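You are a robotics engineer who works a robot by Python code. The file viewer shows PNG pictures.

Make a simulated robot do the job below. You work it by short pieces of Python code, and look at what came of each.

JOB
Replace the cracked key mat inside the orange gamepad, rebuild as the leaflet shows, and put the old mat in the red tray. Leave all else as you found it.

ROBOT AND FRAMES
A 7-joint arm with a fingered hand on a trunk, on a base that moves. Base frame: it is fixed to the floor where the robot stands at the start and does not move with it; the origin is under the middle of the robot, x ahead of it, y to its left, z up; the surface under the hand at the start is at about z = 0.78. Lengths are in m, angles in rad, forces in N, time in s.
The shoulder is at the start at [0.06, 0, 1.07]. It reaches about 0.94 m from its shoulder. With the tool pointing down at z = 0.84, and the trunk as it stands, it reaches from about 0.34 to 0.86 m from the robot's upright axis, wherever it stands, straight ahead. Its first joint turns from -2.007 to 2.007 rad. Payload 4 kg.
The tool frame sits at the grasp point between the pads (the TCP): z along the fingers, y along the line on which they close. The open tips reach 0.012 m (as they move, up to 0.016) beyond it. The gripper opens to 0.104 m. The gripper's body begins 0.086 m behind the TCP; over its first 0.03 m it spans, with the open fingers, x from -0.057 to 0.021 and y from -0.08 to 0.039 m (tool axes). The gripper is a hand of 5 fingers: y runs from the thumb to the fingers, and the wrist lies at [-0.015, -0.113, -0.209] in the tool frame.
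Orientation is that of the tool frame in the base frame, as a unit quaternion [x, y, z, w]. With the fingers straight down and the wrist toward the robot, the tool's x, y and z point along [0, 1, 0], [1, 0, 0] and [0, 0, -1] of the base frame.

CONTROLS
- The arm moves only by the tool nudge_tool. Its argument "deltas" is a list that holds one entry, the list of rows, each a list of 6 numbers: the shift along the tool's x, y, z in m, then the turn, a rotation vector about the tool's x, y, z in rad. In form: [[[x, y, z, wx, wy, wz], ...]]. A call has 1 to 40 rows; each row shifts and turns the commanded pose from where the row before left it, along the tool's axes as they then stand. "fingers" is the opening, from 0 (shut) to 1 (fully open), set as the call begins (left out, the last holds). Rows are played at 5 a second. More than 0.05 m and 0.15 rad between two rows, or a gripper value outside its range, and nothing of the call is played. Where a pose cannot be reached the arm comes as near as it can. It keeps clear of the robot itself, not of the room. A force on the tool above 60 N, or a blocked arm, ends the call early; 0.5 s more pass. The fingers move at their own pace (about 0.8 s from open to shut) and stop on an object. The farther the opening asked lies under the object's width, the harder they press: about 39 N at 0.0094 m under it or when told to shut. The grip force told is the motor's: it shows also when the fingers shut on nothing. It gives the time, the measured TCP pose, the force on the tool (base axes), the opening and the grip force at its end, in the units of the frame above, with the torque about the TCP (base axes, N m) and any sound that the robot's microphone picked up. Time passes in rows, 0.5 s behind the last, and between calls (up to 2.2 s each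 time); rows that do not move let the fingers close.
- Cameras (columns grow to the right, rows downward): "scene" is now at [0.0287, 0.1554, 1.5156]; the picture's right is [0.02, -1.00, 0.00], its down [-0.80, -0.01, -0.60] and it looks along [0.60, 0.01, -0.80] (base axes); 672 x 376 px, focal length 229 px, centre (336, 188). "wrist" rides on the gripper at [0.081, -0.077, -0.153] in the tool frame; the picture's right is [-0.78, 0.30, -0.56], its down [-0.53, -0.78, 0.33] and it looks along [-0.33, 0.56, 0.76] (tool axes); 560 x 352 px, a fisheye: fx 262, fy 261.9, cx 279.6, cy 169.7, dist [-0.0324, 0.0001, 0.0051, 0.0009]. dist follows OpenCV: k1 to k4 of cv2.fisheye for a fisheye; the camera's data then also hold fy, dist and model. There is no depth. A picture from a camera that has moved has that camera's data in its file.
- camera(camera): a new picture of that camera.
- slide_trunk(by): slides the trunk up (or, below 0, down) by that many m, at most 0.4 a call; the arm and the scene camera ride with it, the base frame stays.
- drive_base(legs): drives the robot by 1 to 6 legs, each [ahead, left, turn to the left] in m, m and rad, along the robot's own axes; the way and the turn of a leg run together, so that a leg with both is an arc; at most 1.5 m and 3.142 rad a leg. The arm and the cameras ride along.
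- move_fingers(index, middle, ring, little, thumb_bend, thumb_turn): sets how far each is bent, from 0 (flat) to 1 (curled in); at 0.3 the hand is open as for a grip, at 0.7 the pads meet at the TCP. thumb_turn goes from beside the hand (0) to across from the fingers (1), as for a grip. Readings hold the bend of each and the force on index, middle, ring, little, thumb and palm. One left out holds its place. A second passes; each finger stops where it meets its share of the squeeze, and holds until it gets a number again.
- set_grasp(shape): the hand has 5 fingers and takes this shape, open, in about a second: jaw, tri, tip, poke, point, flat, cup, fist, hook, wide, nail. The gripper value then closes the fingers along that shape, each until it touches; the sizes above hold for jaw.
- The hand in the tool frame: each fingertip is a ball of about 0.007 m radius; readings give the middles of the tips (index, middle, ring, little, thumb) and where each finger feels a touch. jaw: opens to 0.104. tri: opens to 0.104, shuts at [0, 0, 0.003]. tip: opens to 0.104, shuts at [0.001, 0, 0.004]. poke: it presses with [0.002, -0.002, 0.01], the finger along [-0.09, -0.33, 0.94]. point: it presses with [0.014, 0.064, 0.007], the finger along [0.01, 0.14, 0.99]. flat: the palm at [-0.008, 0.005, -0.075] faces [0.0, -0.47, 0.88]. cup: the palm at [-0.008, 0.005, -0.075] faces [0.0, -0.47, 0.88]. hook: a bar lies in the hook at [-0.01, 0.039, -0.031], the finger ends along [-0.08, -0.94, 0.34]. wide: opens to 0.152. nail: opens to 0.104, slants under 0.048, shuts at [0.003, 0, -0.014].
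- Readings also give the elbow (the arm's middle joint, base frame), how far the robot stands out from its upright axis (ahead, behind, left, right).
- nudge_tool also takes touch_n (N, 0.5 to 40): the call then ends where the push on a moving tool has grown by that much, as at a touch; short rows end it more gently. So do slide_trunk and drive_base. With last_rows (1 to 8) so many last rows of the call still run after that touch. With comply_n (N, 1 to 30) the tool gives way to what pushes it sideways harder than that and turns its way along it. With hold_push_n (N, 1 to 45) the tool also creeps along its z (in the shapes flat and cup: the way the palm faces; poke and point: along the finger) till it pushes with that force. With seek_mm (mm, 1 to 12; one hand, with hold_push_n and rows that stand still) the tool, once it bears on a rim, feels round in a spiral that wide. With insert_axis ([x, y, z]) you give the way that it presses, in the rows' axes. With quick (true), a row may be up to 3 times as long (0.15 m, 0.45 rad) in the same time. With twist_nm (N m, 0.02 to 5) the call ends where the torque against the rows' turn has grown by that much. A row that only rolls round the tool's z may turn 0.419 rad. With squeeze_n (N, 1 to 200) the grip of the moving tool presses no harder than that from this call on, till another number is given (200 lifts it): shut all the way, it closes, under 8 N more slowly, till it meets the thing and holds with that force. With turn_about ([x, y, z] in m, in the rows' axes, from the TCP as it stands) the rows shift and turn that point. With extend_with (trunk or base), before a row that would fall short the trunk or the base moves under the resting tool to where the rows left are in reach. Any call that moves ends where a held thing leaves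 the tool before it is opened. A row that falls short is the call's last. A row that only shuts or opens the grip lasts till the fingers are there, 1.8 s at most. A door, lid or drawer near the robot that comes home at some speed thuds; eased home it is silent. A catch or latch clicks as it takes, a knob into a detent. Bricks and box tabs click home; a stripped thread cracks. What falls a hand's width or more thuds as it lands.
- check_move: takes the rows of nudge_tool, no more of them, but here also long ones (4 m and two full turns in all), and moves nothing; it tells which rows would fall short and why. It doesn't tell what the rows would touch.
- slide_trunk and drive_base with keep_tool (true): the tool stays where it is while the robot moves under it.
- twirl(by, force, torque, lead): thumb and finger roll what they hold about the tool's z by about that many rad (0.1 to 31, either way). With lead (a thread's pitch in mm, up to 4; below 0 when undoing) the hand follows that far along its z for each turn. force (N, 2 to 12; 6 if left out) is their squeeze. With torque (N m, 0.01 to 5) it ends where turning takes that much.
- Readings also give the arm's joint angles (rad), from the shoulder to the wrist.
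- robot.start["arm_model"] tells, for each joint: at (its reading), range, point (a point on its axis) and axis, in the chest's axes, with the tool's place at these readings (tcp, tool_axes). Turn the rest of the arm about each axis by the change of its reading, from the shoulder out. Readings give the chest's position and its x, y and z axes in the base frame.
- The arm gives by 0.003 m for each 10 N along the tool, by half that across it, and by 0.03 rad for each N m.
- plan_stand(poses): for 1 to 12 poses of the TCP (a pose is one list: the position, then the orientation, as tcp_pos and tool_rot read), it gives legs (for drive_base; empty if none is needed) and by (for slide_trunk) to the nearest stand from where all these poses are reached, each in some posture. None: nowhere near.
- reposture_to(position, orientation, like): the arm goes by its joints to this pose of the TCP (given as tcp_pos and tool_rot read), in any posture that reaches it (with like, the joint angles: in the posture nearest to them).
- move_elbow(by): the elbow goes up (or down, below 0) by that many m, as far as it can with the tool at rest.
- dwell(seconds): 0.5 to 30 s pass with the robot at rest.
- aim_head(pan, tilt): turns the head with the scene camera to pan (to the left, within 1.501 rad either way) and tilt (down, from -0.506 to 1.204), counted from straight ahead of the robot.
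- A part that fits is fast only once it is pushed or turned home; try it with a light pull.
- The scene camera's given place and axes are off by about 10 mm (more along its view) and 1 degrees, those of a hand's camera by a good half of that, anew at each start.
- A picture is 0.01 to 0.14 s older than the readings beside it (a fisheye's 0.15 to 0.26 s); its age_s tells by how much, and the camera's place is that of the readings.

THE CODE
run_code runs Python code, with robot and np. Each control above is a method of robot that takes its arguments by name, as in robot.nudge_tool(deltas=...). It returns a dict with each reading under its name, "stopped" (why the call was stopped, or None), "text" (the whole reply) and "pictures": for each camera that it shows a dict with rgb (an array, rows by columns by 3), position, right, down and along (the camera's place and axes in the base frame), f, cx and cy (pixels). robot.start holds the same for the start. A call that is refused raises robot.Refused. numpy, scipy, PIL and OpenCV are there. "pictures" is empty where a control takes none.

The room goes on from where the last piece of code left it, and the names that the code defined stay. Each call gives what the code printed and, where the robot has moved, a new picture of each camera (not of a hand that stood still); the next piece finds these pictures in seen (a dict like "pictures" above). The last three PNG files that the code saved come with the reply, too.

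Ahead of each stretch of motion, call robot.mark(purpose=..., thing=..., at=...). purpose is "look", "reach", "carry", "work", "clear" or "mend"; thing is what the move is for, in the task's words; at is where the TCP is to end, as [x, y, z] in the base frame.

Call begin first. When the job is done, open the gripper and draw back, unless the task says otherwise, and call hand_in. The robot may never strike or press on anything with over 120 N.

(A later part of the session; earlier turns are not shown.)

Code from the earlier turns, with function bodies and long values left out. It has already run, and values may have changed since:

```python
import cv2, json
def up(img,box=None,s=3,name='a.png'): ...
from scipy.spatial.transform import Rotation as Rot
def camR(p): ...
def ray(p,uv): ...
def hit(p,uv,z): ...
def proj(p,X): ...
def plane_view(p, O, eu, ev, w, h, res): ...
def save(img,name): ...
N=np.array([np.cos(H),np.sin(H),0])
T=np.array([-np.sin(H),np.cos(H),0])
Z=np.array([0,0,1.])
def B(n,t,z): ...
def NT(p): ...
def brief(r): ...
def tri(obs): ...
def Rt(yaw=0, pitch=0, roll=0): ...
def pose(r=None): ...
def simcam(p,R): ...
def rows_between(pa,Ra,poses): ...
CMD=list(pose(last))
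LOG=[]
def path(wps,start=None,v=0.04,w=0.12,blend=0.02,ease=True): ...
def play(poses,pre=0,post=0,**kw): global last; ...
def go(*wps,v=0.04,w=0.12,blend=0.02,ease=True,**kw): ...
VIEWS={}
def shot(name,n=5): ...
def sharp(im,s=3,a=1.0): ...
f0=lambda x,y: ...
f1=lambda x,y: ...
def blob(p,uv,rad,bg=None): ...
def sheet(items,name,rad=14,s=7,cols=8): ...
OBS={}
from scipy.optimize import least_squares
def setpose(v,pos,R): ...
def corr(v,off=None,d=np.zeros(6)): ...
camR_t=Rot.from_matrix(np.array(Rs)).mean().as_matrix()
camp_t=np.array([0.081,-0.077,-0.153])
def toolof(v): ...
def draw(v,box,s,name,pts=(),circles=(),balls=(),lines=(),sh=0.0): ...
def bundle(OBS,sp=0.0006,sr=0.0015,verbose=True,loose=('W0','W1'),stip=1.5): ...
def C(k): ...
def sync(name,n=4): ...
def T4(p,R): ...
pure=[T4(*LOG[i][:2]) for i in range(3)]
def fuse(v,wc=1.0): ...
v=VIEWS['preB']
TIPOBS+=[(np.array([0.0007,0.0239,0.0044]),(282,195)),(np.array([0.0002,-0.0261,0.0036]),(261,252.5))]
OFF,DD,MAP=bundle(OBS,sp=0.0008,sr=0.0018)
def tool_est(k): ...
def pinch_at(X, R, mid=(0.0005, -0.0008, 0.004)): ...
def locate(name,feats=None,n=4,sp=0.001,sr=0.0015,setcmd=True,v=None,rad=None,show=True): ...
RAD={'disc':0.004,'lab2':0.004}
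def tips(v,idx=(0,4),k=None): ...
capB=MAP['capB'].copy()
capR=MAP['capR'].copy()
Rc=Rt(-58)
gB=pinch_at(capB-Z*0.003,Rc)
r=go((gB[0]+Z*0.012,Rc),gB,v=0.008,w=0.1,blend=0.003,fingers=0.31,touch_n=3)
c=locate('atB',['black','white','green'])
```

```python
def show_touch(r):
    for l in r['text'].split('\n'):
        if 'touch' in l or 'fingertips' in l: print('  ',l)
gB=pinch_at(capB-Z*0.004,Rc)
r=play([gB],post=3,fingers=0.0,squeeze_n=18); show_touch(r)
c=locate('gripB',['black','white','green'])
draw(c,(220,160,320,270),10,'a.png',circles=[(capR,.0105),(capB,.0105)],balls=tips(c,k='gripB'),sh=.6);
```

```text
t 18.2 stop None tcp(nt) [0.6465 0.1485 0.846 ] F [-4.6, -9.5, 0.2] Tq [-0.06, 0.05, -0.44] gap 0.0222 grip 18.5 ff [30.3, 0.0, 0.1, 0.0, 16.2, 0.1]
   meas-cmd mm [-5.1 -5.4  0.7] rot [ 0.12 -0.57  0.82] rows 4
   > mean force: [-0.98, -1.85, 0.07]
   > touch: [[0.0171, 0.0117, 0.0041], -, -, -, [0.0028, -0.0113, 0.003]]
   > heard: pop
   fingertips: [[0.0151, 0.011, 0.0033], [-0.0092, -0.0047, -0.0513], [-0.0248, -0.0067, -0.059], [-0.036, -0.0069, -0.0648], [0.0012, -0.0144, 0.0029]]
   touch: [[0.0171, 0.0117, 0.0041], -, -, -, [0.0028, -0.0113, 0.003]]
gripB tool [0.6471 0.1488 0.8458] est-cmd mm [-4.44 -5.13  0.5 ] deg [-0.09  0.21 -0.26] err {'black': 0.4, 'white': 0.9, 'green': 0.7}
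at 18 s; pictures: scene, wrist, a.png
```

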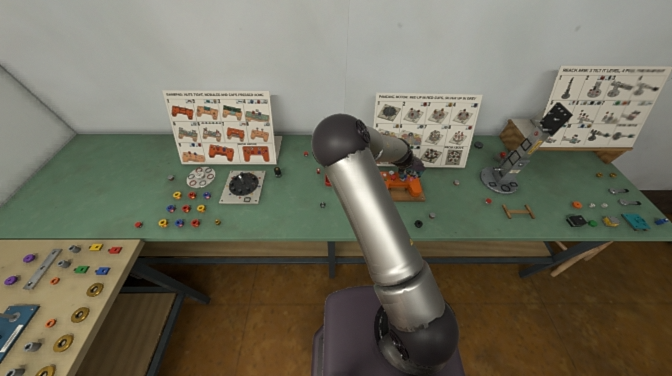

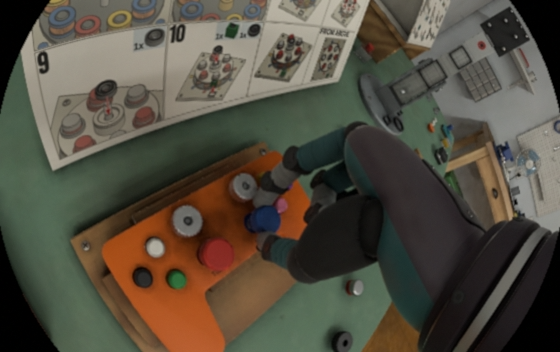

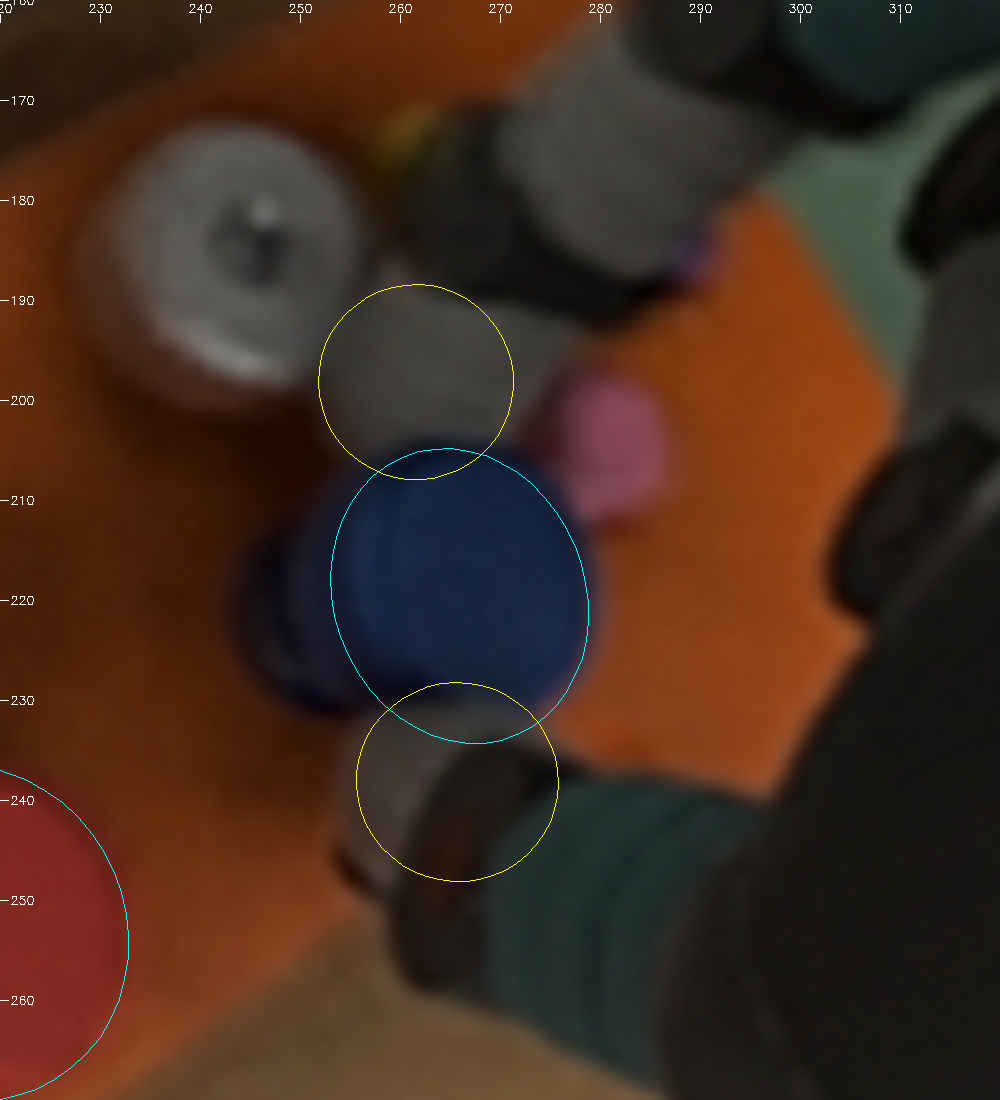

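```python
CMD[0],CMD[1]=gB
robot.mark(purpose='mend',thing='blue stick cap',at=list(gB[0]))
r=play([],post=4,fingers=0.0,squeeze_n=6); show_touch(r)
c=locate('gripB2',['black','white','green'],setcmd=False)
draw(c,(220,160,320,270),10,'a.png',circles=[(capR,.0105),(capB,.0105)],balls=tips(c,k='gripB2'),sh=.6);
```

```text
t 19.9 stop None tcp(nt) [0.6509 0.1546 0.8452] F [-0.6, 0.1, 2.3] Tq [0.02, -0.02, 0.03] gap 0.0148 grip 5.9 ff [5.7, 0.0, 0.1, 0.0, 6.0, 0.1]
   meas-cmd mm [-0.6  0.6 -0.1] rot [-0.01 -0.26 -0.27] rows 4
   > mean force: [-0.53, -0.19, 1.3]
   > touch: [[0.0013, 0.0102, 0.0052], -, -, -, [0.0017, -0.01, 0.0025]]
   fingertips: [[-0.0002, 0.0152, 0.0043], [-0.0083, -0.0016, -0.0588], [-0.0246, -0.0046, -0.0657], [-0.0372, -0.0058, -0.071], [0.0024, -0.0167, 0.0026]]
   touch: [[0.0013, 0.0102, 0.0052], -, -, -, [0.0017, -0.01, 0.0025]]
gripB2 tool [0.65   0.1539 0.8455] est-cmd mm [-1.57 -0.05  0.19] deg [-0.07  0.09  0.09] err {'black': 0.3, 'white': 0.3, 'green': 0.2}
at 20 s; pictures: scene, wrist, a.png
```

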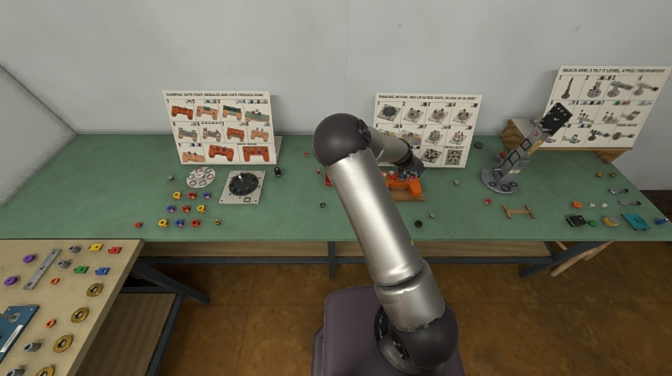

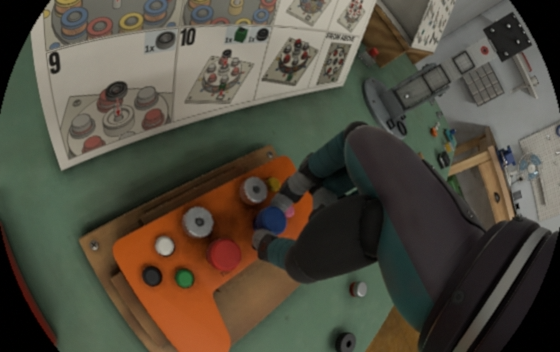

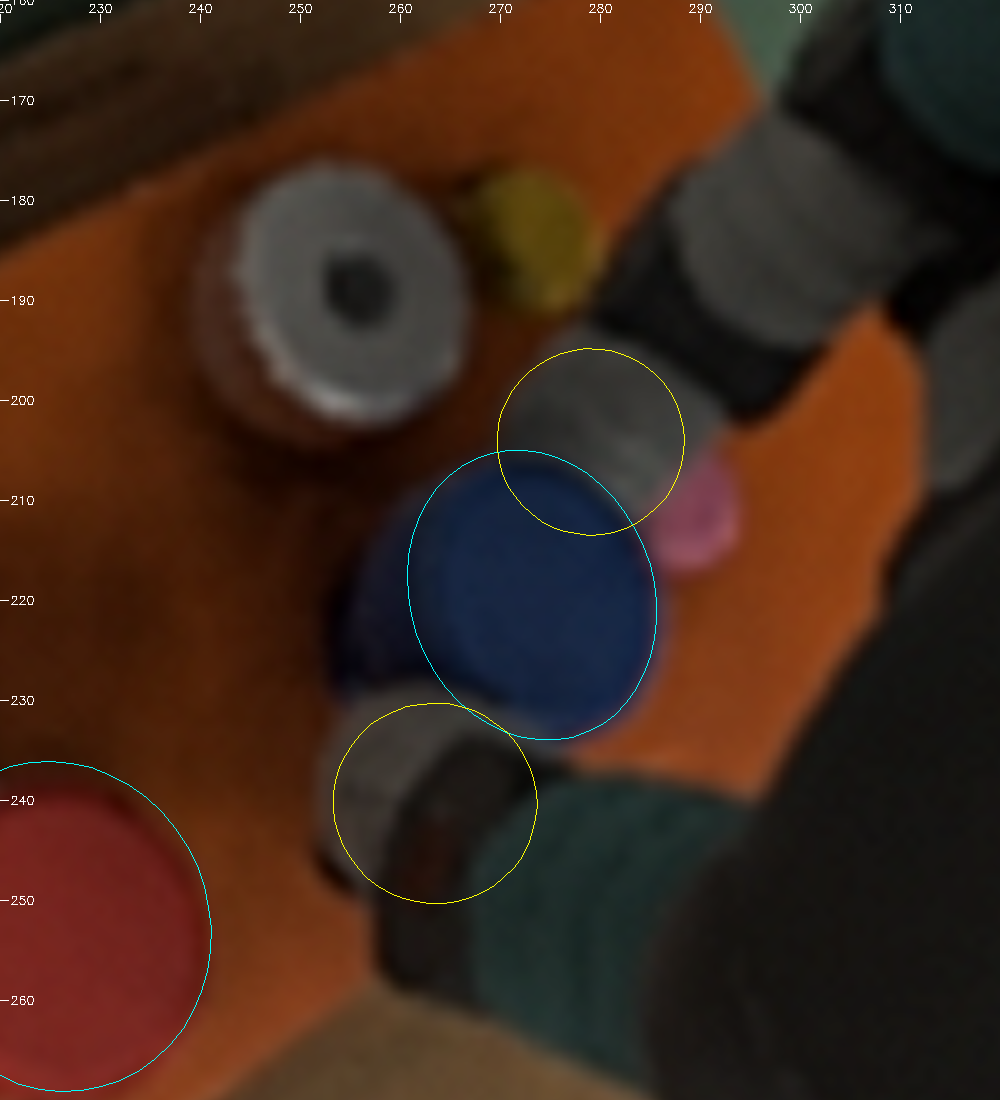

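```python
robot.mark(purpose='work',thing='blue stick cap',at=list(gB[0]+Z*0.022))
r=play([(gB[0]+Z*h,Rc) for h in (0.002,0.004,0.007,0.011,0.016,0.022)]); show_touch(r)
c=locate('upB',['black','white','green'],setcmd=False)
draw(c,(200,160,320,270),10,'a.png',circles=[(capR,.0105),(capB,.0105)],balls=tips(c,k='upB'),sh=.6);
```

```text
t 21.6 stop None tcp(nt) [0.6521 0.1533 0.8671] F [1.1, 0.0, -2.9] Tq [-0.02, 0.0, 0.0] gap 0.0135 grip 6.1 ff [5.0, 0.1, 0.0, 0.0, 5.2, 0.0]
   meas-cmd mm [ 0.6 -0.7 -0.2] rot [-0.12 -0.3  -0.27] rows 6
   > touch: [[-0.0006, 0.0101, 0.0051], -, -, -, [0.0017, -0.0118, 0.0029]]
   fingertips: [[-0.0002, 0.0152, 0.0043], [-0.0083, -0.0016, -0.0588], [-0.0246, -0.0046, -0.0657], [-0.0372, -0.0058, -0.071], [0.0004, -0.0175, 0.0033]]
   touch: [[-0.0006, 0.0101, 0.0051], -, -, -, [0.0017, -0.0118, 0.0029]]
upB tool [0.6518 0.1564 0.8655] est-cmd mm [ 0.2   2.42 -1.81] deg [-0.07  0.05  0.1 ] err {'black': 0.0, 'white': 0.8, 'green': 1.3}
at 22 s; pictures: scene, wrist, a.png
```

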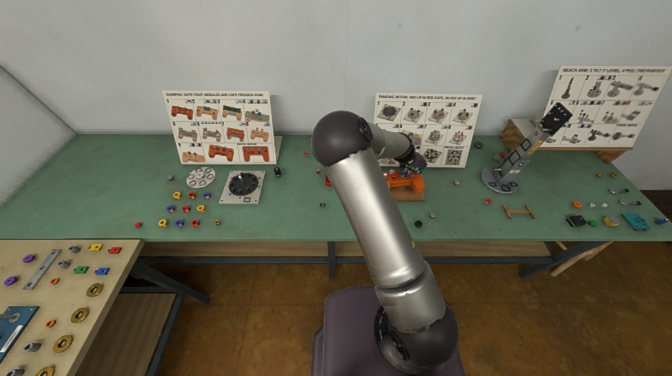

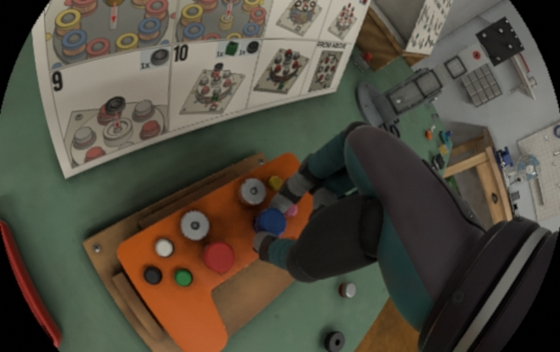

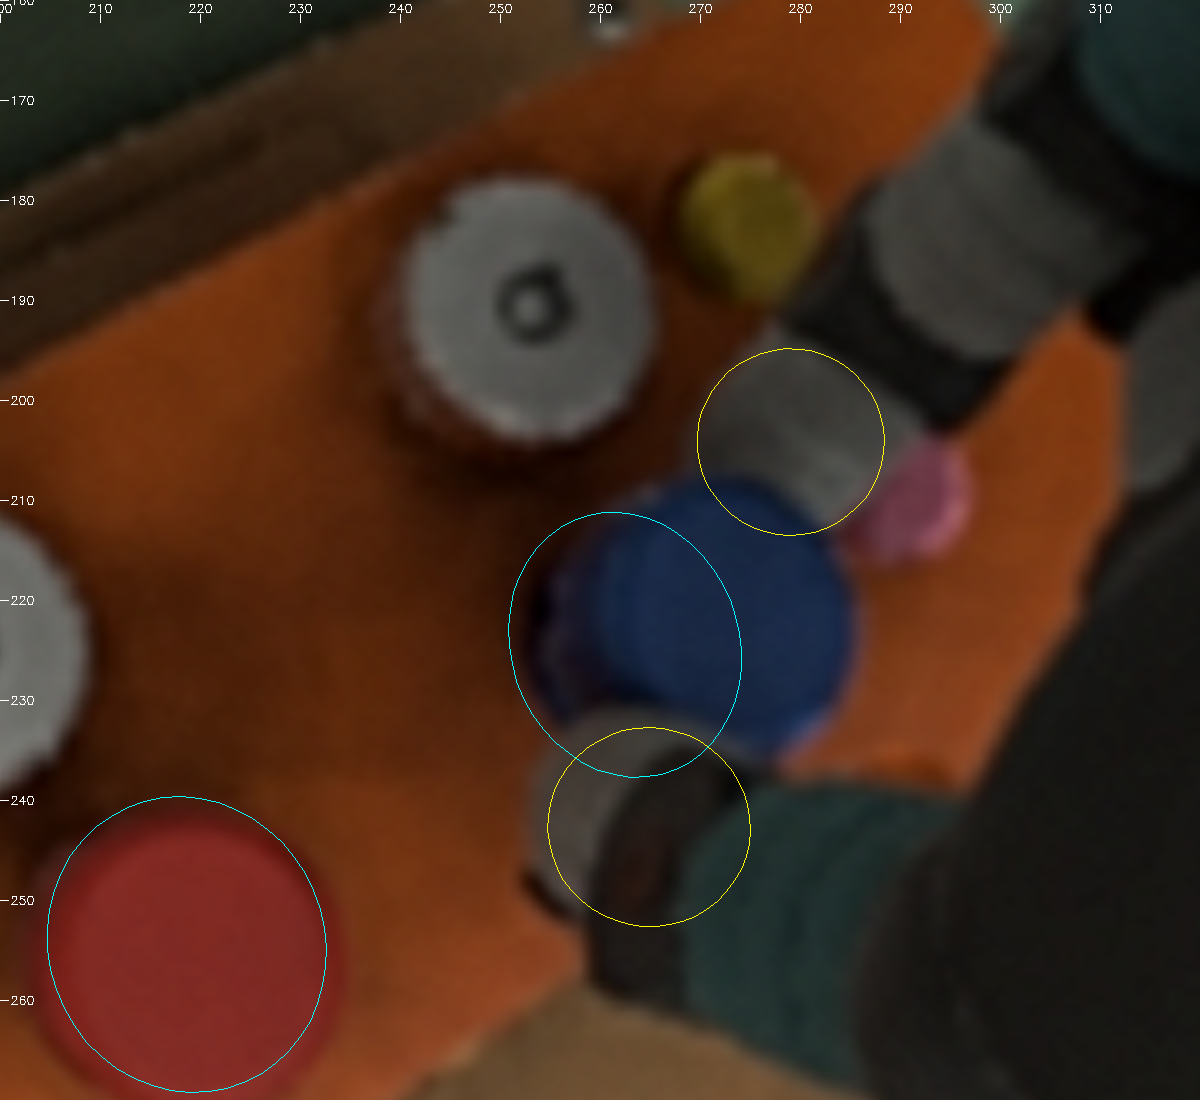

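```python
up(VIEWS['upB']['rgb'],(60,130,360,352),5,'b.png')
robot.mark(purpose='mend',thing='orange gamepad',at=list(gB[0]))
r=play([(gB[0]+Z*h,Rc) for h in (0.018,0.013,0.009,0.006,0.003,0.001,0.0)],post=2); show_touch(r)
c=locate('downB',['black','white','green'],setcmd=False)
draw(c,(120,140,320,300),7,'a.png',circles=[(capR,.0105),(capB,.0105),(MAP['nutL'],.01),(MAP['nutR'],.01)],balls=tips(c,k='downB'),sh=.6);
```

```text
t 23.5 stop None tcp(nt) [0.6524 0.1544 0.849 ] F [2.1, 0.9, 6.2] Tq [0.02, 0.01, 0.02] gap 0.0155 grip 6.3 ff [7.1, 0.0, 0.0, 0.0, 6.6, 0.0]
   meas-cmd mm [0.9 0.5 3.7] rot [-0.15  0.06 -0.31] rows 9
   > mean force: [1.61, 0.95, 5.46]
   > touch: [[0.0004, 0.0102, 0.0042], -, -, -, [-0.0004, -0.0108, 0.0031]]
   fingertips: [[0.0011, 0.0154, 0.0057], [-0.0083, -0.0016, -0.0588], [-0.0246, -0.0046, -0.0657], [-0.0372, -0.0058, -0.071], [0.001, -0.0144, 0.0019]]
   touch: [[0.0004, 0.0102, 0.0042], -, -, -, [-0.0004, -0.0108, 0.0031]]
downB tool [0.6541 0.1549 0.8461] est-cmd mm [2.56 0.98 0.84] deg [-0.01 -0.14  0.1 ] err {'black': 0.8, 'white': 1.8, 'green': 0.7}
at 24 s; pictures: scene, wrist, b.png, a.png
```

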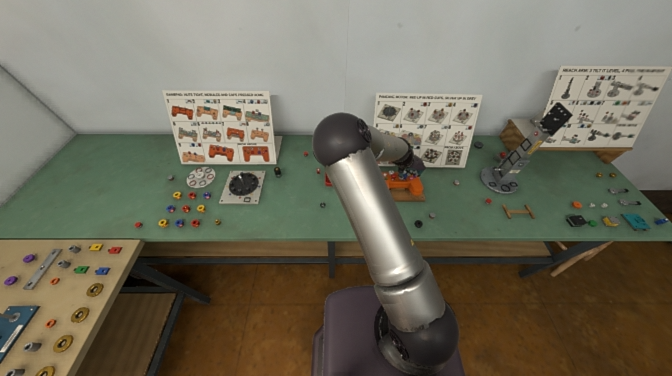

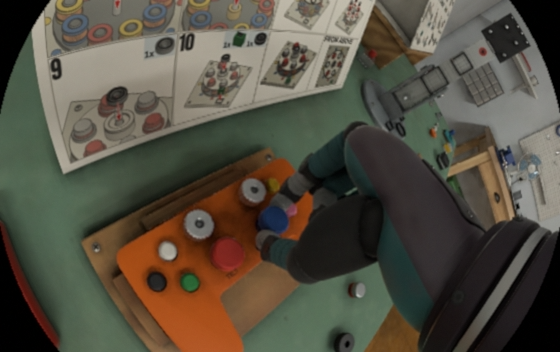

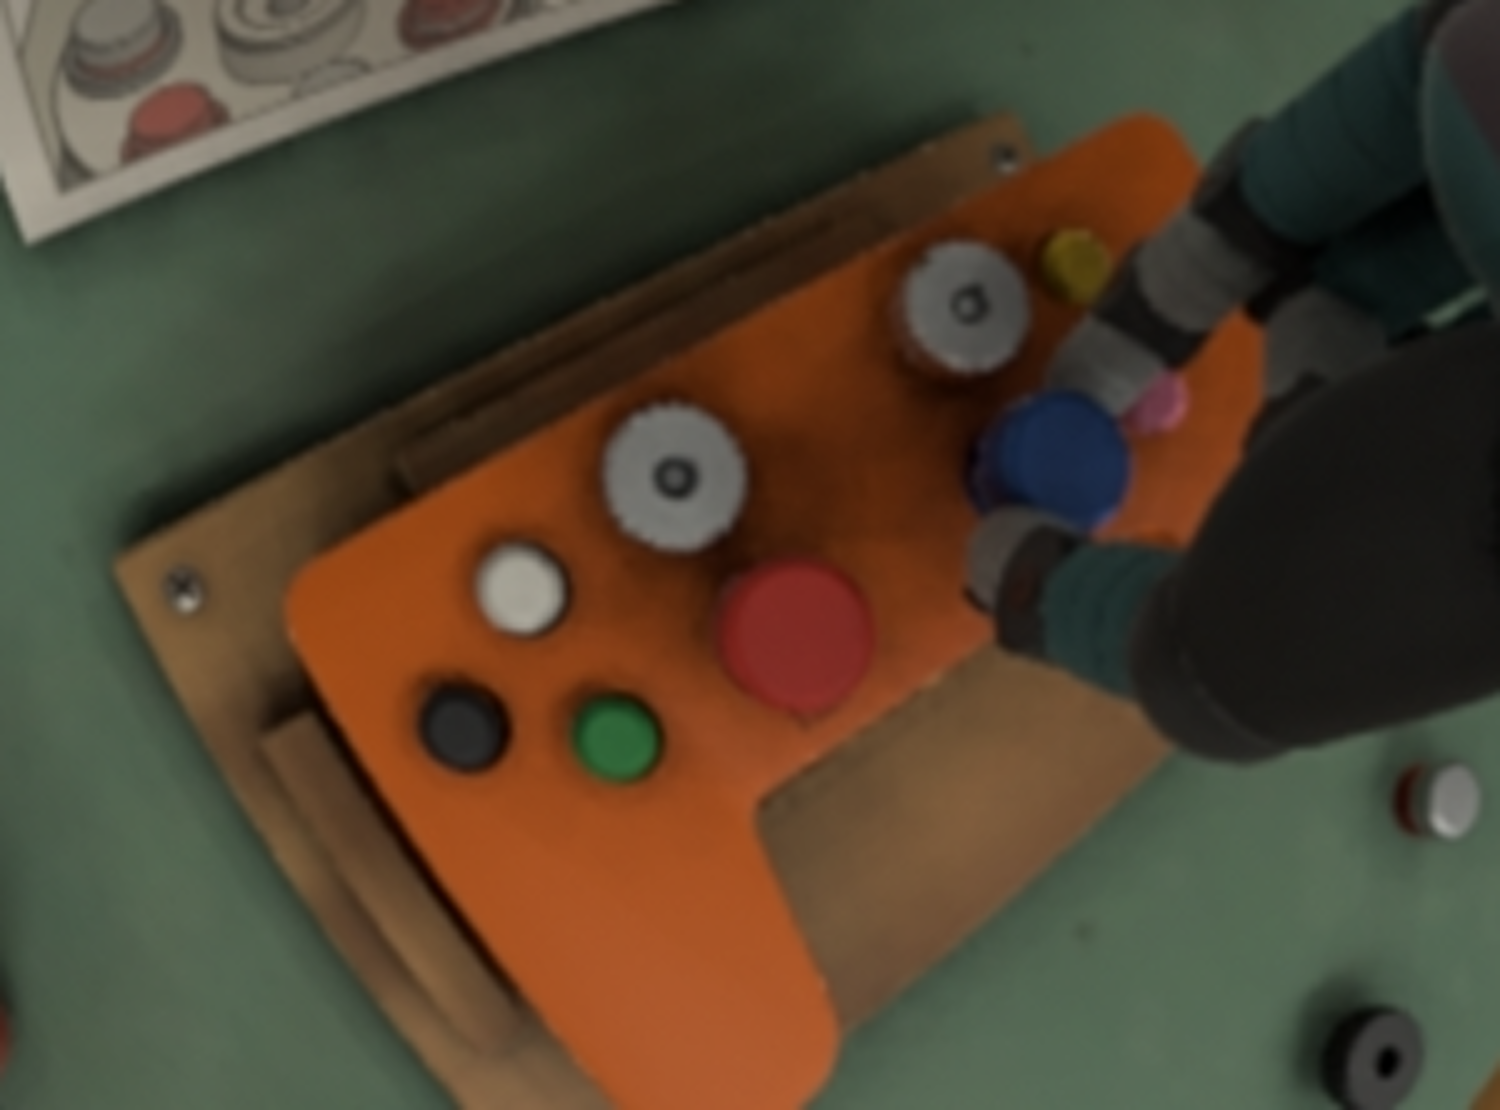

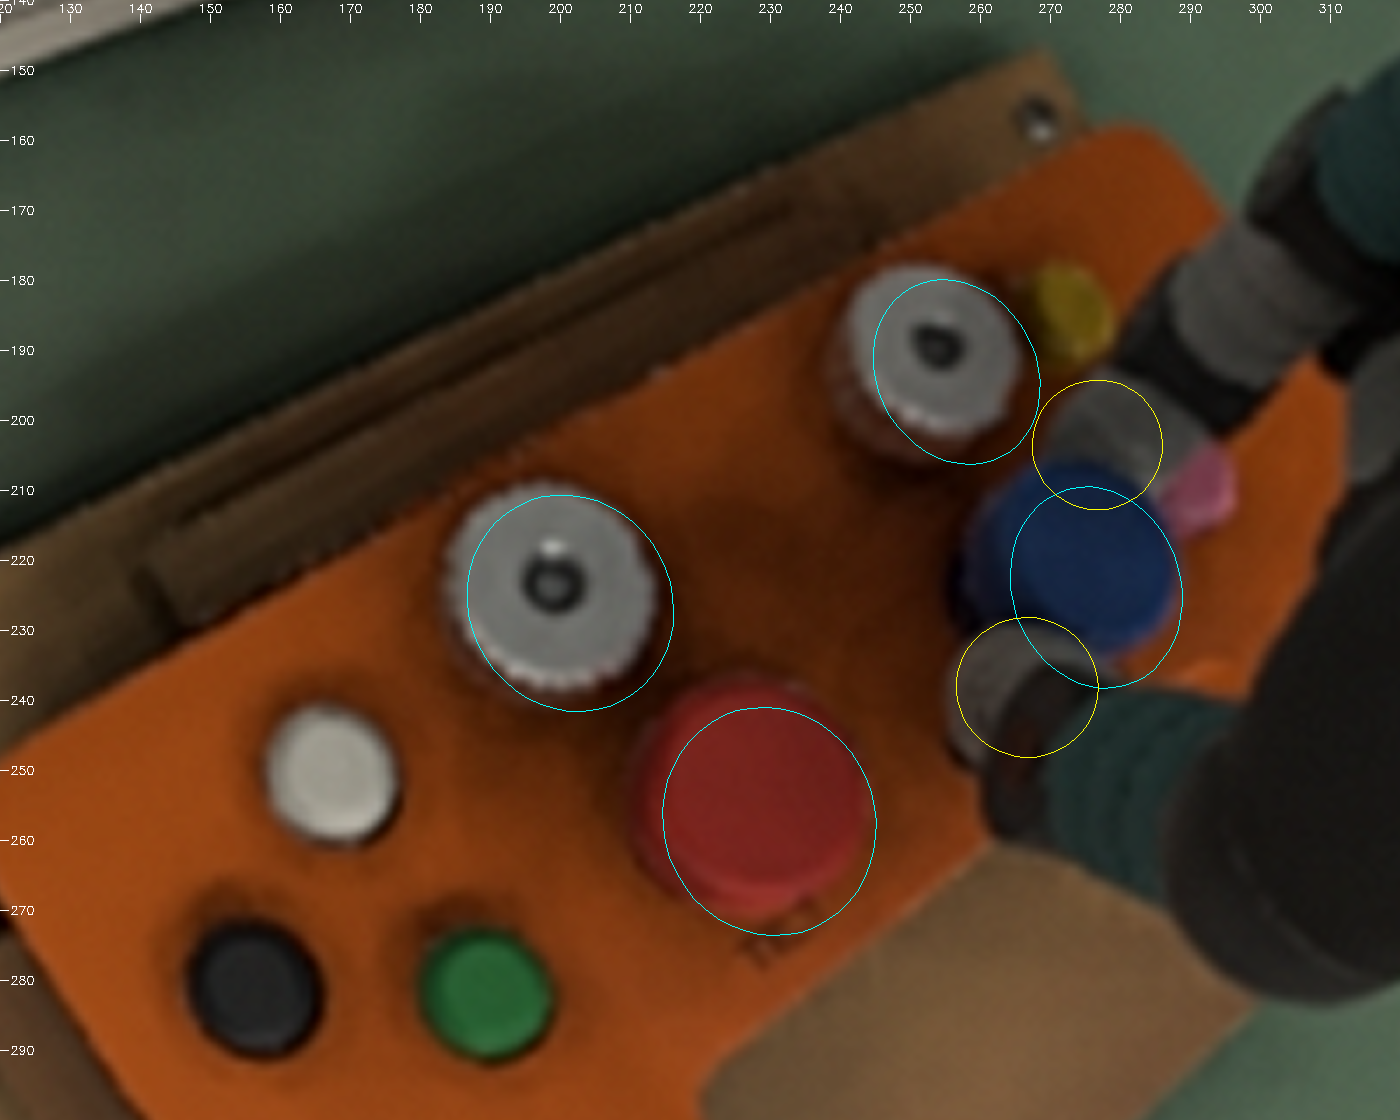

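```python
it=[]
sc={'W0':{'sFL':f0(41,262),'sFR':f0(343,383),'sBR':(145,67.3)},'W1':{'sFL':f1(765,1098),'sBL':f1(890,773)},'hov1':{'sFL':f0(313,808),'sBL':f0(394,485)},'preB':{'sBL':(97.5,215.5),'sFL':(146,346),'sBR':(270.5,173.5)},'atB':{'sBL':(95,245.5),'sBR':(268.8,154.5)},'downB':{'sBL':(97,247.5),'sBR':(268,157)},'upB':{'sBL':(96.5,247.5),'sBR':(261,160.5)},'gripB2':{'sBL':(94,245),'sBR':(268.5,154)}}
for k,d in sc.items():
    for n,uv in d.items(): it.append((VIEWS[k],np.array(uv),k+' '+n))
sheet(it,'a.png',rad=8,s=14,cols=7)
```

```text
at 24 s; pictures: a.png
```

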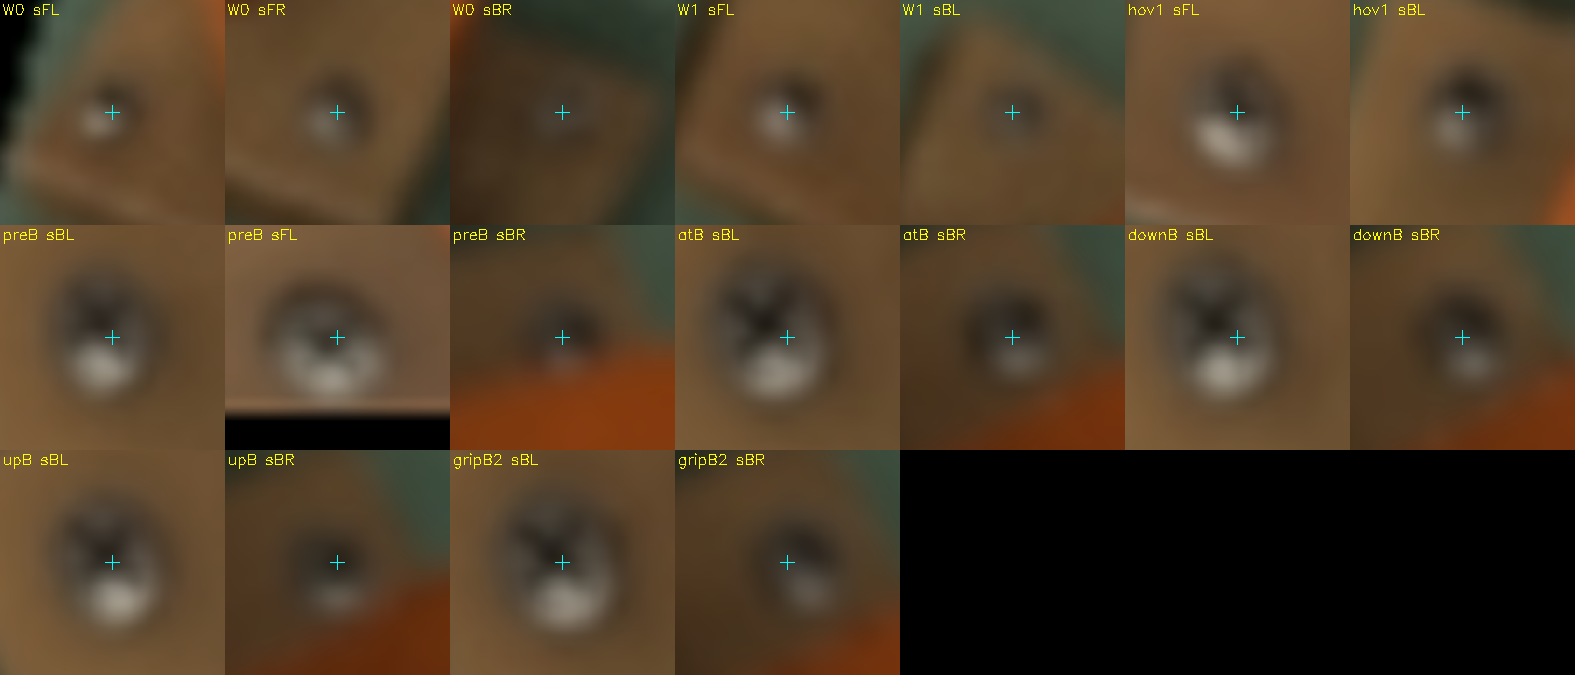

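```python
def screw(v,uv,rad=5):
    s=4;uv=np.array(uv,float)
    for _ in range(2):
        M=np.array([[1/s,0,uv[0]-rad],[0,1/s,uv[1]-rad]],float)
        c=cv2.warpAffine(v['rgb'],M,(2*rad*s+1,2*rad*s+1),flags=cv2.INTER_CUBIC|cv2.WARP_INVERSE_MAP).astype(float)
        sat=(c[...,0]-c[...,2])/(c[...,0]+c[...,2]+10); yy,xx=np.mgrid[:c.shape[0],:c.shape[1]]; rr=np.hypot(xx-rad*s,yy-rad*s)/s
        bg=np.median(sat[(rr>rad*.85)&(rr<rad)]); w_=np.clip(bg-sat-0.04,0,0.12)*(rr<rad)
        uv=np.array([(xx*w_).sum(),(yy*w_).sum()])/w_.sum()/s+uv-rad
    return uv
for k in ['atB','gripB2','upB','downB']: pass
for k,d in sc.items():
    if k in('upB','downB','gripB2'): OBS[k]={}
    for n,uv in d.items():
        if n=='sBR' and k in('preB','upB','W0'): OBS[k][n]=np.array(uv,float)+({'upB':[-0.3,0.3]}.get(k,0)); continue
        OBS[k][n]=screw(VIEWS[k],uv,4 if k in('W0','W1') else 6)
OBS.pop('gripB',None)
OBS['atB'].update({'nutL':np.array([198.3,222]),'nutR':np.array([254.6,189]),'capR':np.array([226.8,253.6]),'capB':np.array([274,220.7])})
LO=B(0.78,0.06,0.78); LE=np.array([.163,.248]);LE/=np.linalg.norm(LE); LU=LE[0]*N+LE[1]*Z
LC=LO+LU*0.11; LRES=0.0008; LW,LH=0.42,0.24
def leafimg(c): return cv2.cvtColor(plane_view(c,LC,-T,-LU,LW,LH,LRES),cv2.COLOR_RGB2GRAY)
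def leafX(px): return LC+np.outer((px[:,0]-int(LW/LRES)/2)*LRES,-T)+np.outer((px[:,1]-int(LH/LRES)/2)*LRES,-LU)
HANDPOLY=np.array([(268,135),(300,120),(350,112),(400,120),(480,205),(560,205),(560,352),(410,352),(370,275),(300,305),(230,322),(228,280),(245,230),(268,190)],np.float32)
def free(uv,m=8): return 8<uv[0]<552 and 8<uv[1]<344 and np.hypot(uv[0]-279.6,uv[1]-169.7)<268 and cv2.pointPolygonTest(HANDPOLY,(float(uv[0]),float(uv[1])),True)<-m
def norm(g):
    g=g.astype(np.float32); m=cv2.GaussianBlur(g,(0,0),12); return np.clip(128+150*(cv2.GaussianBlur(g,(0,0),1.0)-m)/(m+8),0,255).astype(np.uint8)
refc=C('preB'); ref=leafimg(refc)
mask=np.zeros_like(ref); mask[20:265,25:470]=255
pts=cv2.goodFeaturesToTrack(cv2.GaussianBlur(ref,(0,0),1.5),70,0.03,24,mask=mask,blockSize=9).reshape(-1,2)
LP=np.array([p for p in pts if free(proj(refc,leafX(p[None])),18) and proj(refc,leafX(p[None]))[1]>16])[:32]; REFN=norm(ref); print(len(LP))
def leafobs(c):
    g=norm(leafimg(c)); out={}; h=13; m=12
    for i,p in enumerate(LP):
        x,y=int(p[0]),int(p[1]); 
        if not all(free(proj(c,leafX(np.array([[x+a,y+b]]))),3) for a in(-h,h) for b in(-h,h)): continue
        if x-h-m<0 or y-h-m<0: continue
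        s=cv2.matchTemplate(g[y-h-m:y+h+m+1,x-h-m:x+h+m+1],REFN[y-h:y+h+1,x-h:x+h+1],cv2.TM_CCOEFF_NORMED)
        _,mx,_,(a,b)=cv2.minMaxLoc(s)
        if mx<0.85 or a in(0,s.shape[1]-1) or b in(0,s.shape[0]-1): continue
        da=(s[b,a-1]-s[b,a+1])/2/(s[b,a-1]-2*mx+s[b,a+1]); db=(s[b-1,a]-s[b+1,a])/2/(s[b-1,a]-2*mx+s[b+1,a])
        out['L%d'%i]=proj(c,leafX(np.array([[x+a+da-m,y+b+db-m]])))
    return out
for k in ['W0','W1','hov1','preB','atB','gripB2','upB','downB']:
    o=leafobs(C(k) if k not in('upB','downB') else corr(VIEWS[k])); OBS[k].update(o); print(k,len(o))
import time as _t; t0=_t.time()
OFF,DD,MAP=bundle(OBS,sp=0.0008,sr=0.0018,verbose=False); print(_t.time()-t0,OFF[:3]*1000,np.degrees(OFF[3:]))
def report(ks=None):
    for k in ks or OBS:
        e_=[np.linalg.norm(proj(C(k),MAP[n])-OBS[k][n]) for n in OBS[k] if n in MAP]
        s=''
        if 'cmd' in VIEWS[k]:
            p,R=tool_est(k); s=(NT(p),(NT(p-VIEWS[k]['cmd'][0])*1000).round(1),np.degrees(NT(Rot.from_matrix(R@VIEWS[k]['cmd'][1].T).as_rotvec())).round(2))
        print(k,len(e_),'rms %.2f max %.2f'%(np.sqrt(np.mean(np.square(e_))),max(e_)),*s)
report()
for n in MAP:
    if n[0]!='L': print(n,NT(MAP[n]))
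```

```text
32
W0 0
W1 0
hov1 9
preB 31
atB 23
gripB2 18
upB 25
downB 23
6.989160537719727 [ 1.9467 -1.01    3.2852] [ 0.1881  0.2325 -0.451 ]
W0 12 rms 0.27 max 0.55
W1 12 rms 0.22 max 0.47
way1 12 rms 0.17 max 0.36 [0.6787 0.3704 0.9311] [-1.3  0.4  1.1] [ 0.1  -0.22  0.23]
hov1 22 rms 0.23 max 0.45 [0.6457 0.1587 0.9112] [-2.3  0.7  1.2] [ 0.14  0.05 -0.06]
leaf 2 rms 0.04 max 0.05 [0.7187 0.749  0.9902] [-1.3 -1.   0.2] [-0.16  0.09  0.  ]
preB 37 rms 0.17 max 0.75 [0.6525 0.1536 0.8695] [-0.6 -1.1  1.7] [-0.07 -0.06 -0.13]
atB 32 rms 0.12 max 0.35 [0.6512 0.1539 0.8459] [-0.4 -0.1 -0.4] [0.01 0.07 0.09]
gripB2 20 rms 0.08 max 0.16 [0.6514 0.154  0.8448] [-0.2  0.1 -0.5] [-0.04  0.09  0.13]
upB 27 rms 0.10 max 0.30 [0.652  0.154  0.8638] [ 0.4  0.1 -3.5] [-0.1   0.09  0.14]
downB 25 rms 0.12 max 0.47 [0.6527 0.1544 0.8491] [1.2 0.5 3.8] [-0.06 -0.18  0.14]
black [0.6621 0.2448 0.8275]
white [0.6735 0.2274 0.8308]
green [0.6501 0.2268 0.8282]
yellow [0.6741 0.1271 0.8317]
purple [0.6626 0.1094 0.8288]
pink [0.6497 0.1269 0.831 ]
nutL [0.6773 0.2018 0.8393]
nutR [0.6778 0.1517 0.8391]
capR [0.6514 0.1982 0.8446]
capB [0.6516 0.1544 0.845 ]
sFL [0.5823 0.2711 0.7956]
sBR [0.7013 0.0841 0.7942]
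disc [0.5884 0.3303 0.7942]
bear [0.5541 0.4771 0.7859]
redtop [0.8291 0.5651 0.7922]
lab1 [0.7257 0.503  0.7974]
lab2 [0.5145 0.3044 0.8013]
sBL [0.6991 0.2716 0.7944]
captop [0.7044 0.6722 0.8236]
at 24 s; pictures: none, as the robot has not moved
```

```python
PAD0={n:MAP[n].copy() for n in ['black','white','green','yellow','purple','pink','nutL','nutR','capR','capB']}
PC=B(0.66,0.177,0.80)
def padpose(k,ob,prior=0.02):
    c=C(k); X=np.array([PAD0[n] for n in ob]); U=np.array(list(ob.values()),float)
    def res(x): return np.r_[((proj(c,(X-PC)@Rot.from_rotvec(x[3:]).as_matrix().T+PC+x[:3])-U)/0.35).ravel(),x[:3]/prior,x[3:]/0.2]
    s=least_squares(res,np.zeros(6),x_scale=0.001); x=s.x
    print(k,'shift mm',(NT(x[:3])*1000).round(1),'turn deg (about n,t,z)',np.degrees(NT(x[3:])).round(1),'err',(np.linalg.norm(s.fun[:-6].reshape(-1,2),axis=1)*.35).round(1))
    f=lambda P_:(P_-PC)@Rot.from_rotvec(x[3:]).as_matrix().T+PC+x[:3]
    for lab,P_ in [('front mid',B(0.632,0.177,0.796)),('back mid',B(0.689,0.177,0.796)),('left',B(0.645,0.26,0.796)),('right',B(0.645,0.094,0.796)),('capB',PAD0['capB'])]: print('    ',lab,(NT(f(P_)-P_)*1000).round(1))
    return x
v=VIEWS['downB']
ob={'black':blob(v,(156,281),14),'white':blob(v,(167,250),14),'green':blob(v,(189,282),14),'nutL':(198.8,223.5),'nutR':(253.6,189.5),'yellow':blob(v,(273,184),9),'capR':(228.8,253.6),'capB':(276.5,220)}
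x=padpose('downB',ob)
v=VIEWS['gripB2']
ob={'black':blob(v,(152,276),14),'white':blob(v,(164,245),14),'green':blob(v,(184,278),14),'nutL':(197.3,221.7),'nutR':(255.3,189.2),'yellow':blob(v,(273,184),9)}
x=padpose('gripB2',ob)
v=VIEWS['upB']
ob={'black':blob(v,(152.5,275),14),'white':blob(v,(164,247.5),14),'green':blob(v,(183,277),14),'nutL':(195,225.4),'nutR':(253.2,190.4),'yellow':blob(v,(274.5,183),9),'capR':(219.6,257.5)}
x=padpose('upB',ob)
up(VIEWS['downB']['rgb'],(60,130,360,352),5,'b.png')
```

```text
downB shift mm [-2.9 -0.2  5. ] turn deg (about n,t,z) [-0.9  5.7  1.4] err [0.6 0.6 0.3 0.5 0.7 0.4 0.3 1.1]
     front mid [-3.1 -0.9  7.8]
     back mid [-3.4  0.5  2.2]
     left [-5.3 -0.6  5.4]
     right [-1.1 -0.6  7.7]
     capB [2.2 0.4 5.9]
gripB2 shift mm [ 0.2 -0.6 -0.2] turn deg (about n,t,z) [-2.   0.3 -0.5] err [0.4 0.7 0.2 0.1 0.5 0.3]
     front mid [ 0.2 -0.5 -0.1]
     back mid [ 0.2 -0.9 -0.4]
     left [ 0.9 -0.6 -3.1]
     right [-0.4 -0.5  2.8]
     capB [0.3 1.1 0.6]
upB shift mm [ 3.1 -5.3 13.7] turn deg (about n,t,z) [-9.8 -4.1  1.1] err [0.2 0.7 0.7 0.9 0.1 0.3 1. ]
     front mid [ 3.5 -6.7 11.9]
     back mid [ 3.3 -5.2 15.8]
     left [ 2.4 -7.6 -1.4]
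     right [ 4.5 -5.1 26.9]
     capB [ 0.2  2.5 16.2]
at 24 s; pictures: b.png
```

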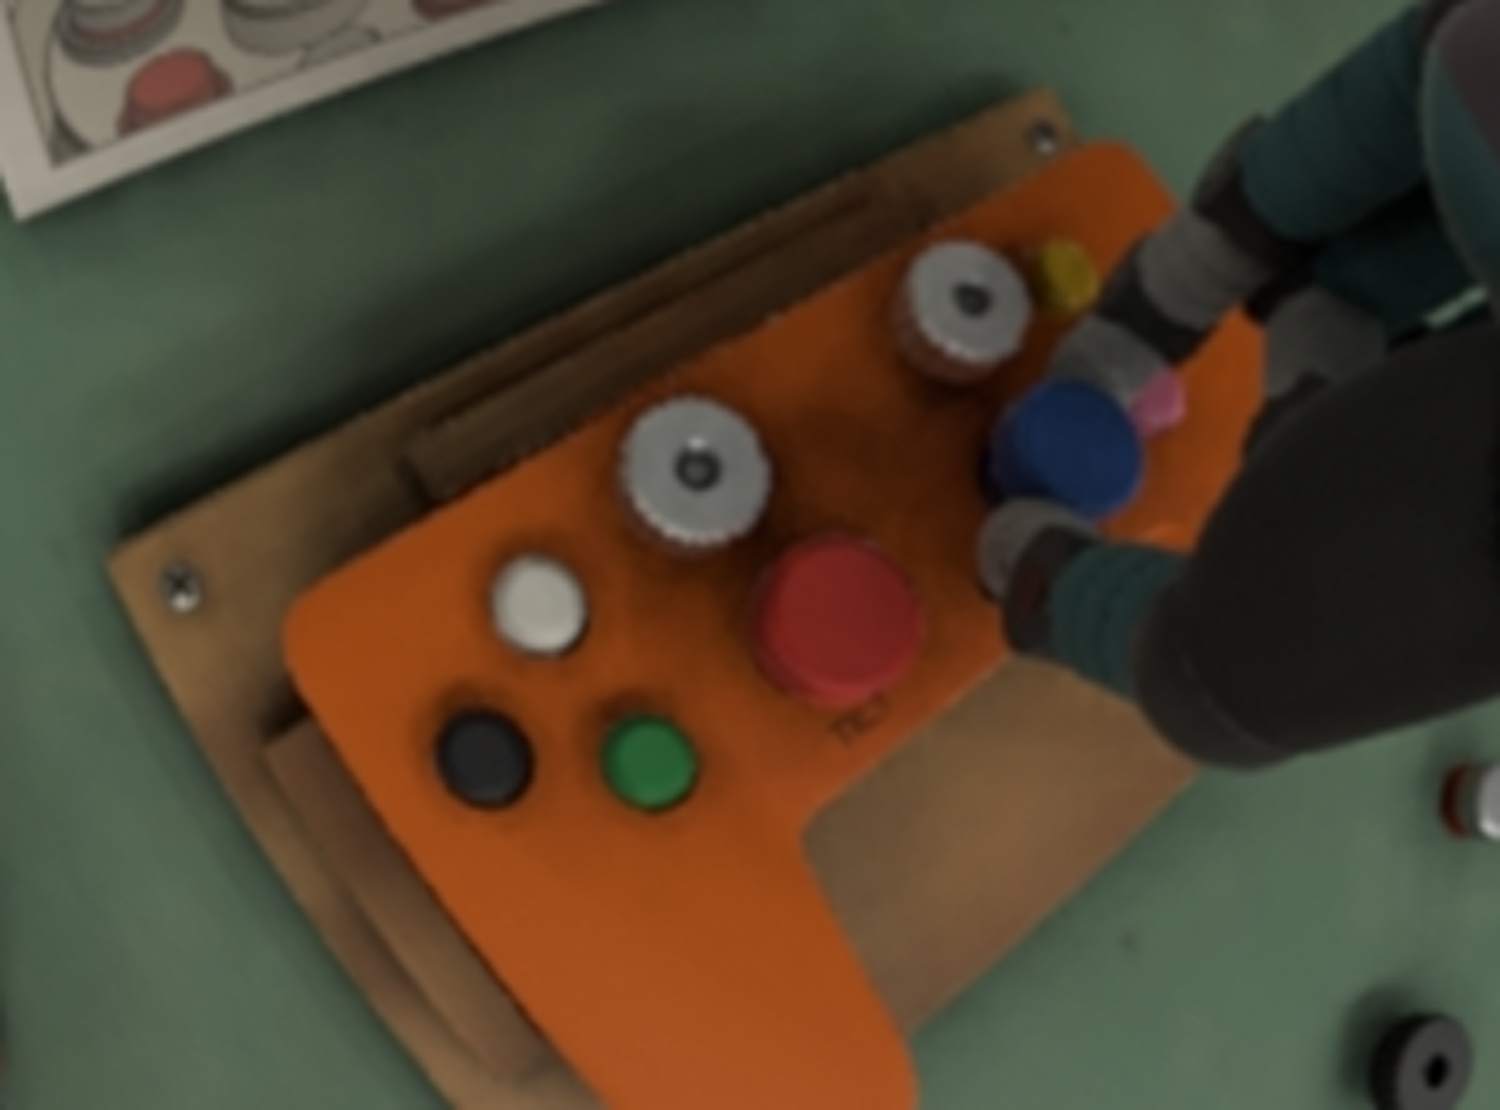

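```python
def fix(name,n=3,setcmd=False,extra=None,wait=0):
    """hand pose from the fixed marks (leaflet, screws)"""
    v=shot(name,n); fuse(v,2.0); c=corr(v)
    ob=leafobs(c); ob={k:u for k,u in ob.items() if k in MAP}
    if len(ob)>3:
        import io,contextlib
        with contextlib.redirect_stdout(io.StringIO()): c=locate(name,ob,v=v,setcmd=False)
        ob={k:u for k,u in leafobs(c).items() if k in MAP}
    for s in ['sBL','sFL','sFR']:
        if s in MAP and free(proj(c,MAP[s]),10) and s not in SKIP:
            try:
                u=screw(v,proj(c,MAP[s]),6)
                if np.linalg.norm(u-proj(c,MAP[s]))<2.5: ob[s]=u
            except Exception: pass
    if extra: ob.update(extra)
    import io,contextlib
    with contextlib.redirect_stdout(io.StringIO()): c=locate(name,ob,v=v,setcmd=setcmd)
    p,R=tool_est(name); e_=[np.linalg.norm(proj(c,MAP[k])-u) for k,u in OBS[name].items()]
    print(name,'tool',NT(p),'est-cmd mm',(NT(p-v['cmd'][0])*1000).round(2),'deg',np.degrees(NT(Rot.from_matrix(R@v['cmd'][1].T).as_rotvec())).round(2),'n',len(e_),'rms %.2f'%np.sqrt(np.mean(np.square(e_))))
    return c
SKIP=set()
Rm=Rt(-60)
r=play([(gB[0]+Z*0.002+N*0.001,Rc),(gB[0]+Z*0.003+N*0.003,Rt(-59)),(gB[0]+Z*0.003+N*0.005,Rm),(gB[0]+Z*0.003+N*0.007,Rm)],post=2); show_touch(r)
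c=fix('slideB')
def padauto(k,names=('black','white','green'),extra={}):
    v=VIEWS[k]; c=C(k); ob={}
    for n in names:
        u=proj(c,PAD0[n]); rr=int(0.0062*1.65*262/np.linalg.norm(PAD0[n]-c['position']))+1
        for _ in range(3): u=blob(v,u,rr)
        ob[n]=u
    ob.update(extra); return ob
draw(c,(120,140,320,300),7,'a.png',circles=[(PAD0['capR'],.0105),(PAD0['capB'],.0105),(PAD0['nutL'],.01),(PAD0['nutR'],.01)],pts=[PAD0[n] for n in ['black','white','green','yellow']],sh=.6);
```

```text
t 24.9 stop None tcp(nt) [0.657  0.1535 0.8504] F [-2.4, -0.2, 3.0] Tq [0.02, 0.05, 0.02] gap 0.0143 grip 5.5 ff [5.3, 0.1, 0.1, 0.1, 6.7, 0.0]
   meas-cmd mm [-1.6 -0.4  2.1] rot [-0.15  0.06 -0.21] rows 6
   > mean force: [-1.65, 0.36, 3.01]
   > touch: [[0.0008, 0.0108, 0.0036], -, -, -, [0.0004, -0.0113, 0.0036]]
   fingertips: [[0.0008, 0.0153, 0.004], [-0.0083, -0.0016, -0.0588], [-0.0246, -0.0046, -0.0657], [-0.0372, -0.0058, -0.071], [0.0, -0.0157, 0.0025]]
   touch: [[0.0008, 0.0108, 0.0036], -, -, -, [0.0004, -0.0113, 0.0036]]
slideB tool [0.6572 0.1538 0.8495] est-cmd mm [-1.4  -0.19  1.22] deg [-0.05 -0.04  0.1 ] n 24 rms 0.07
at 25 s; pictures: scene, wrist, a.png
```

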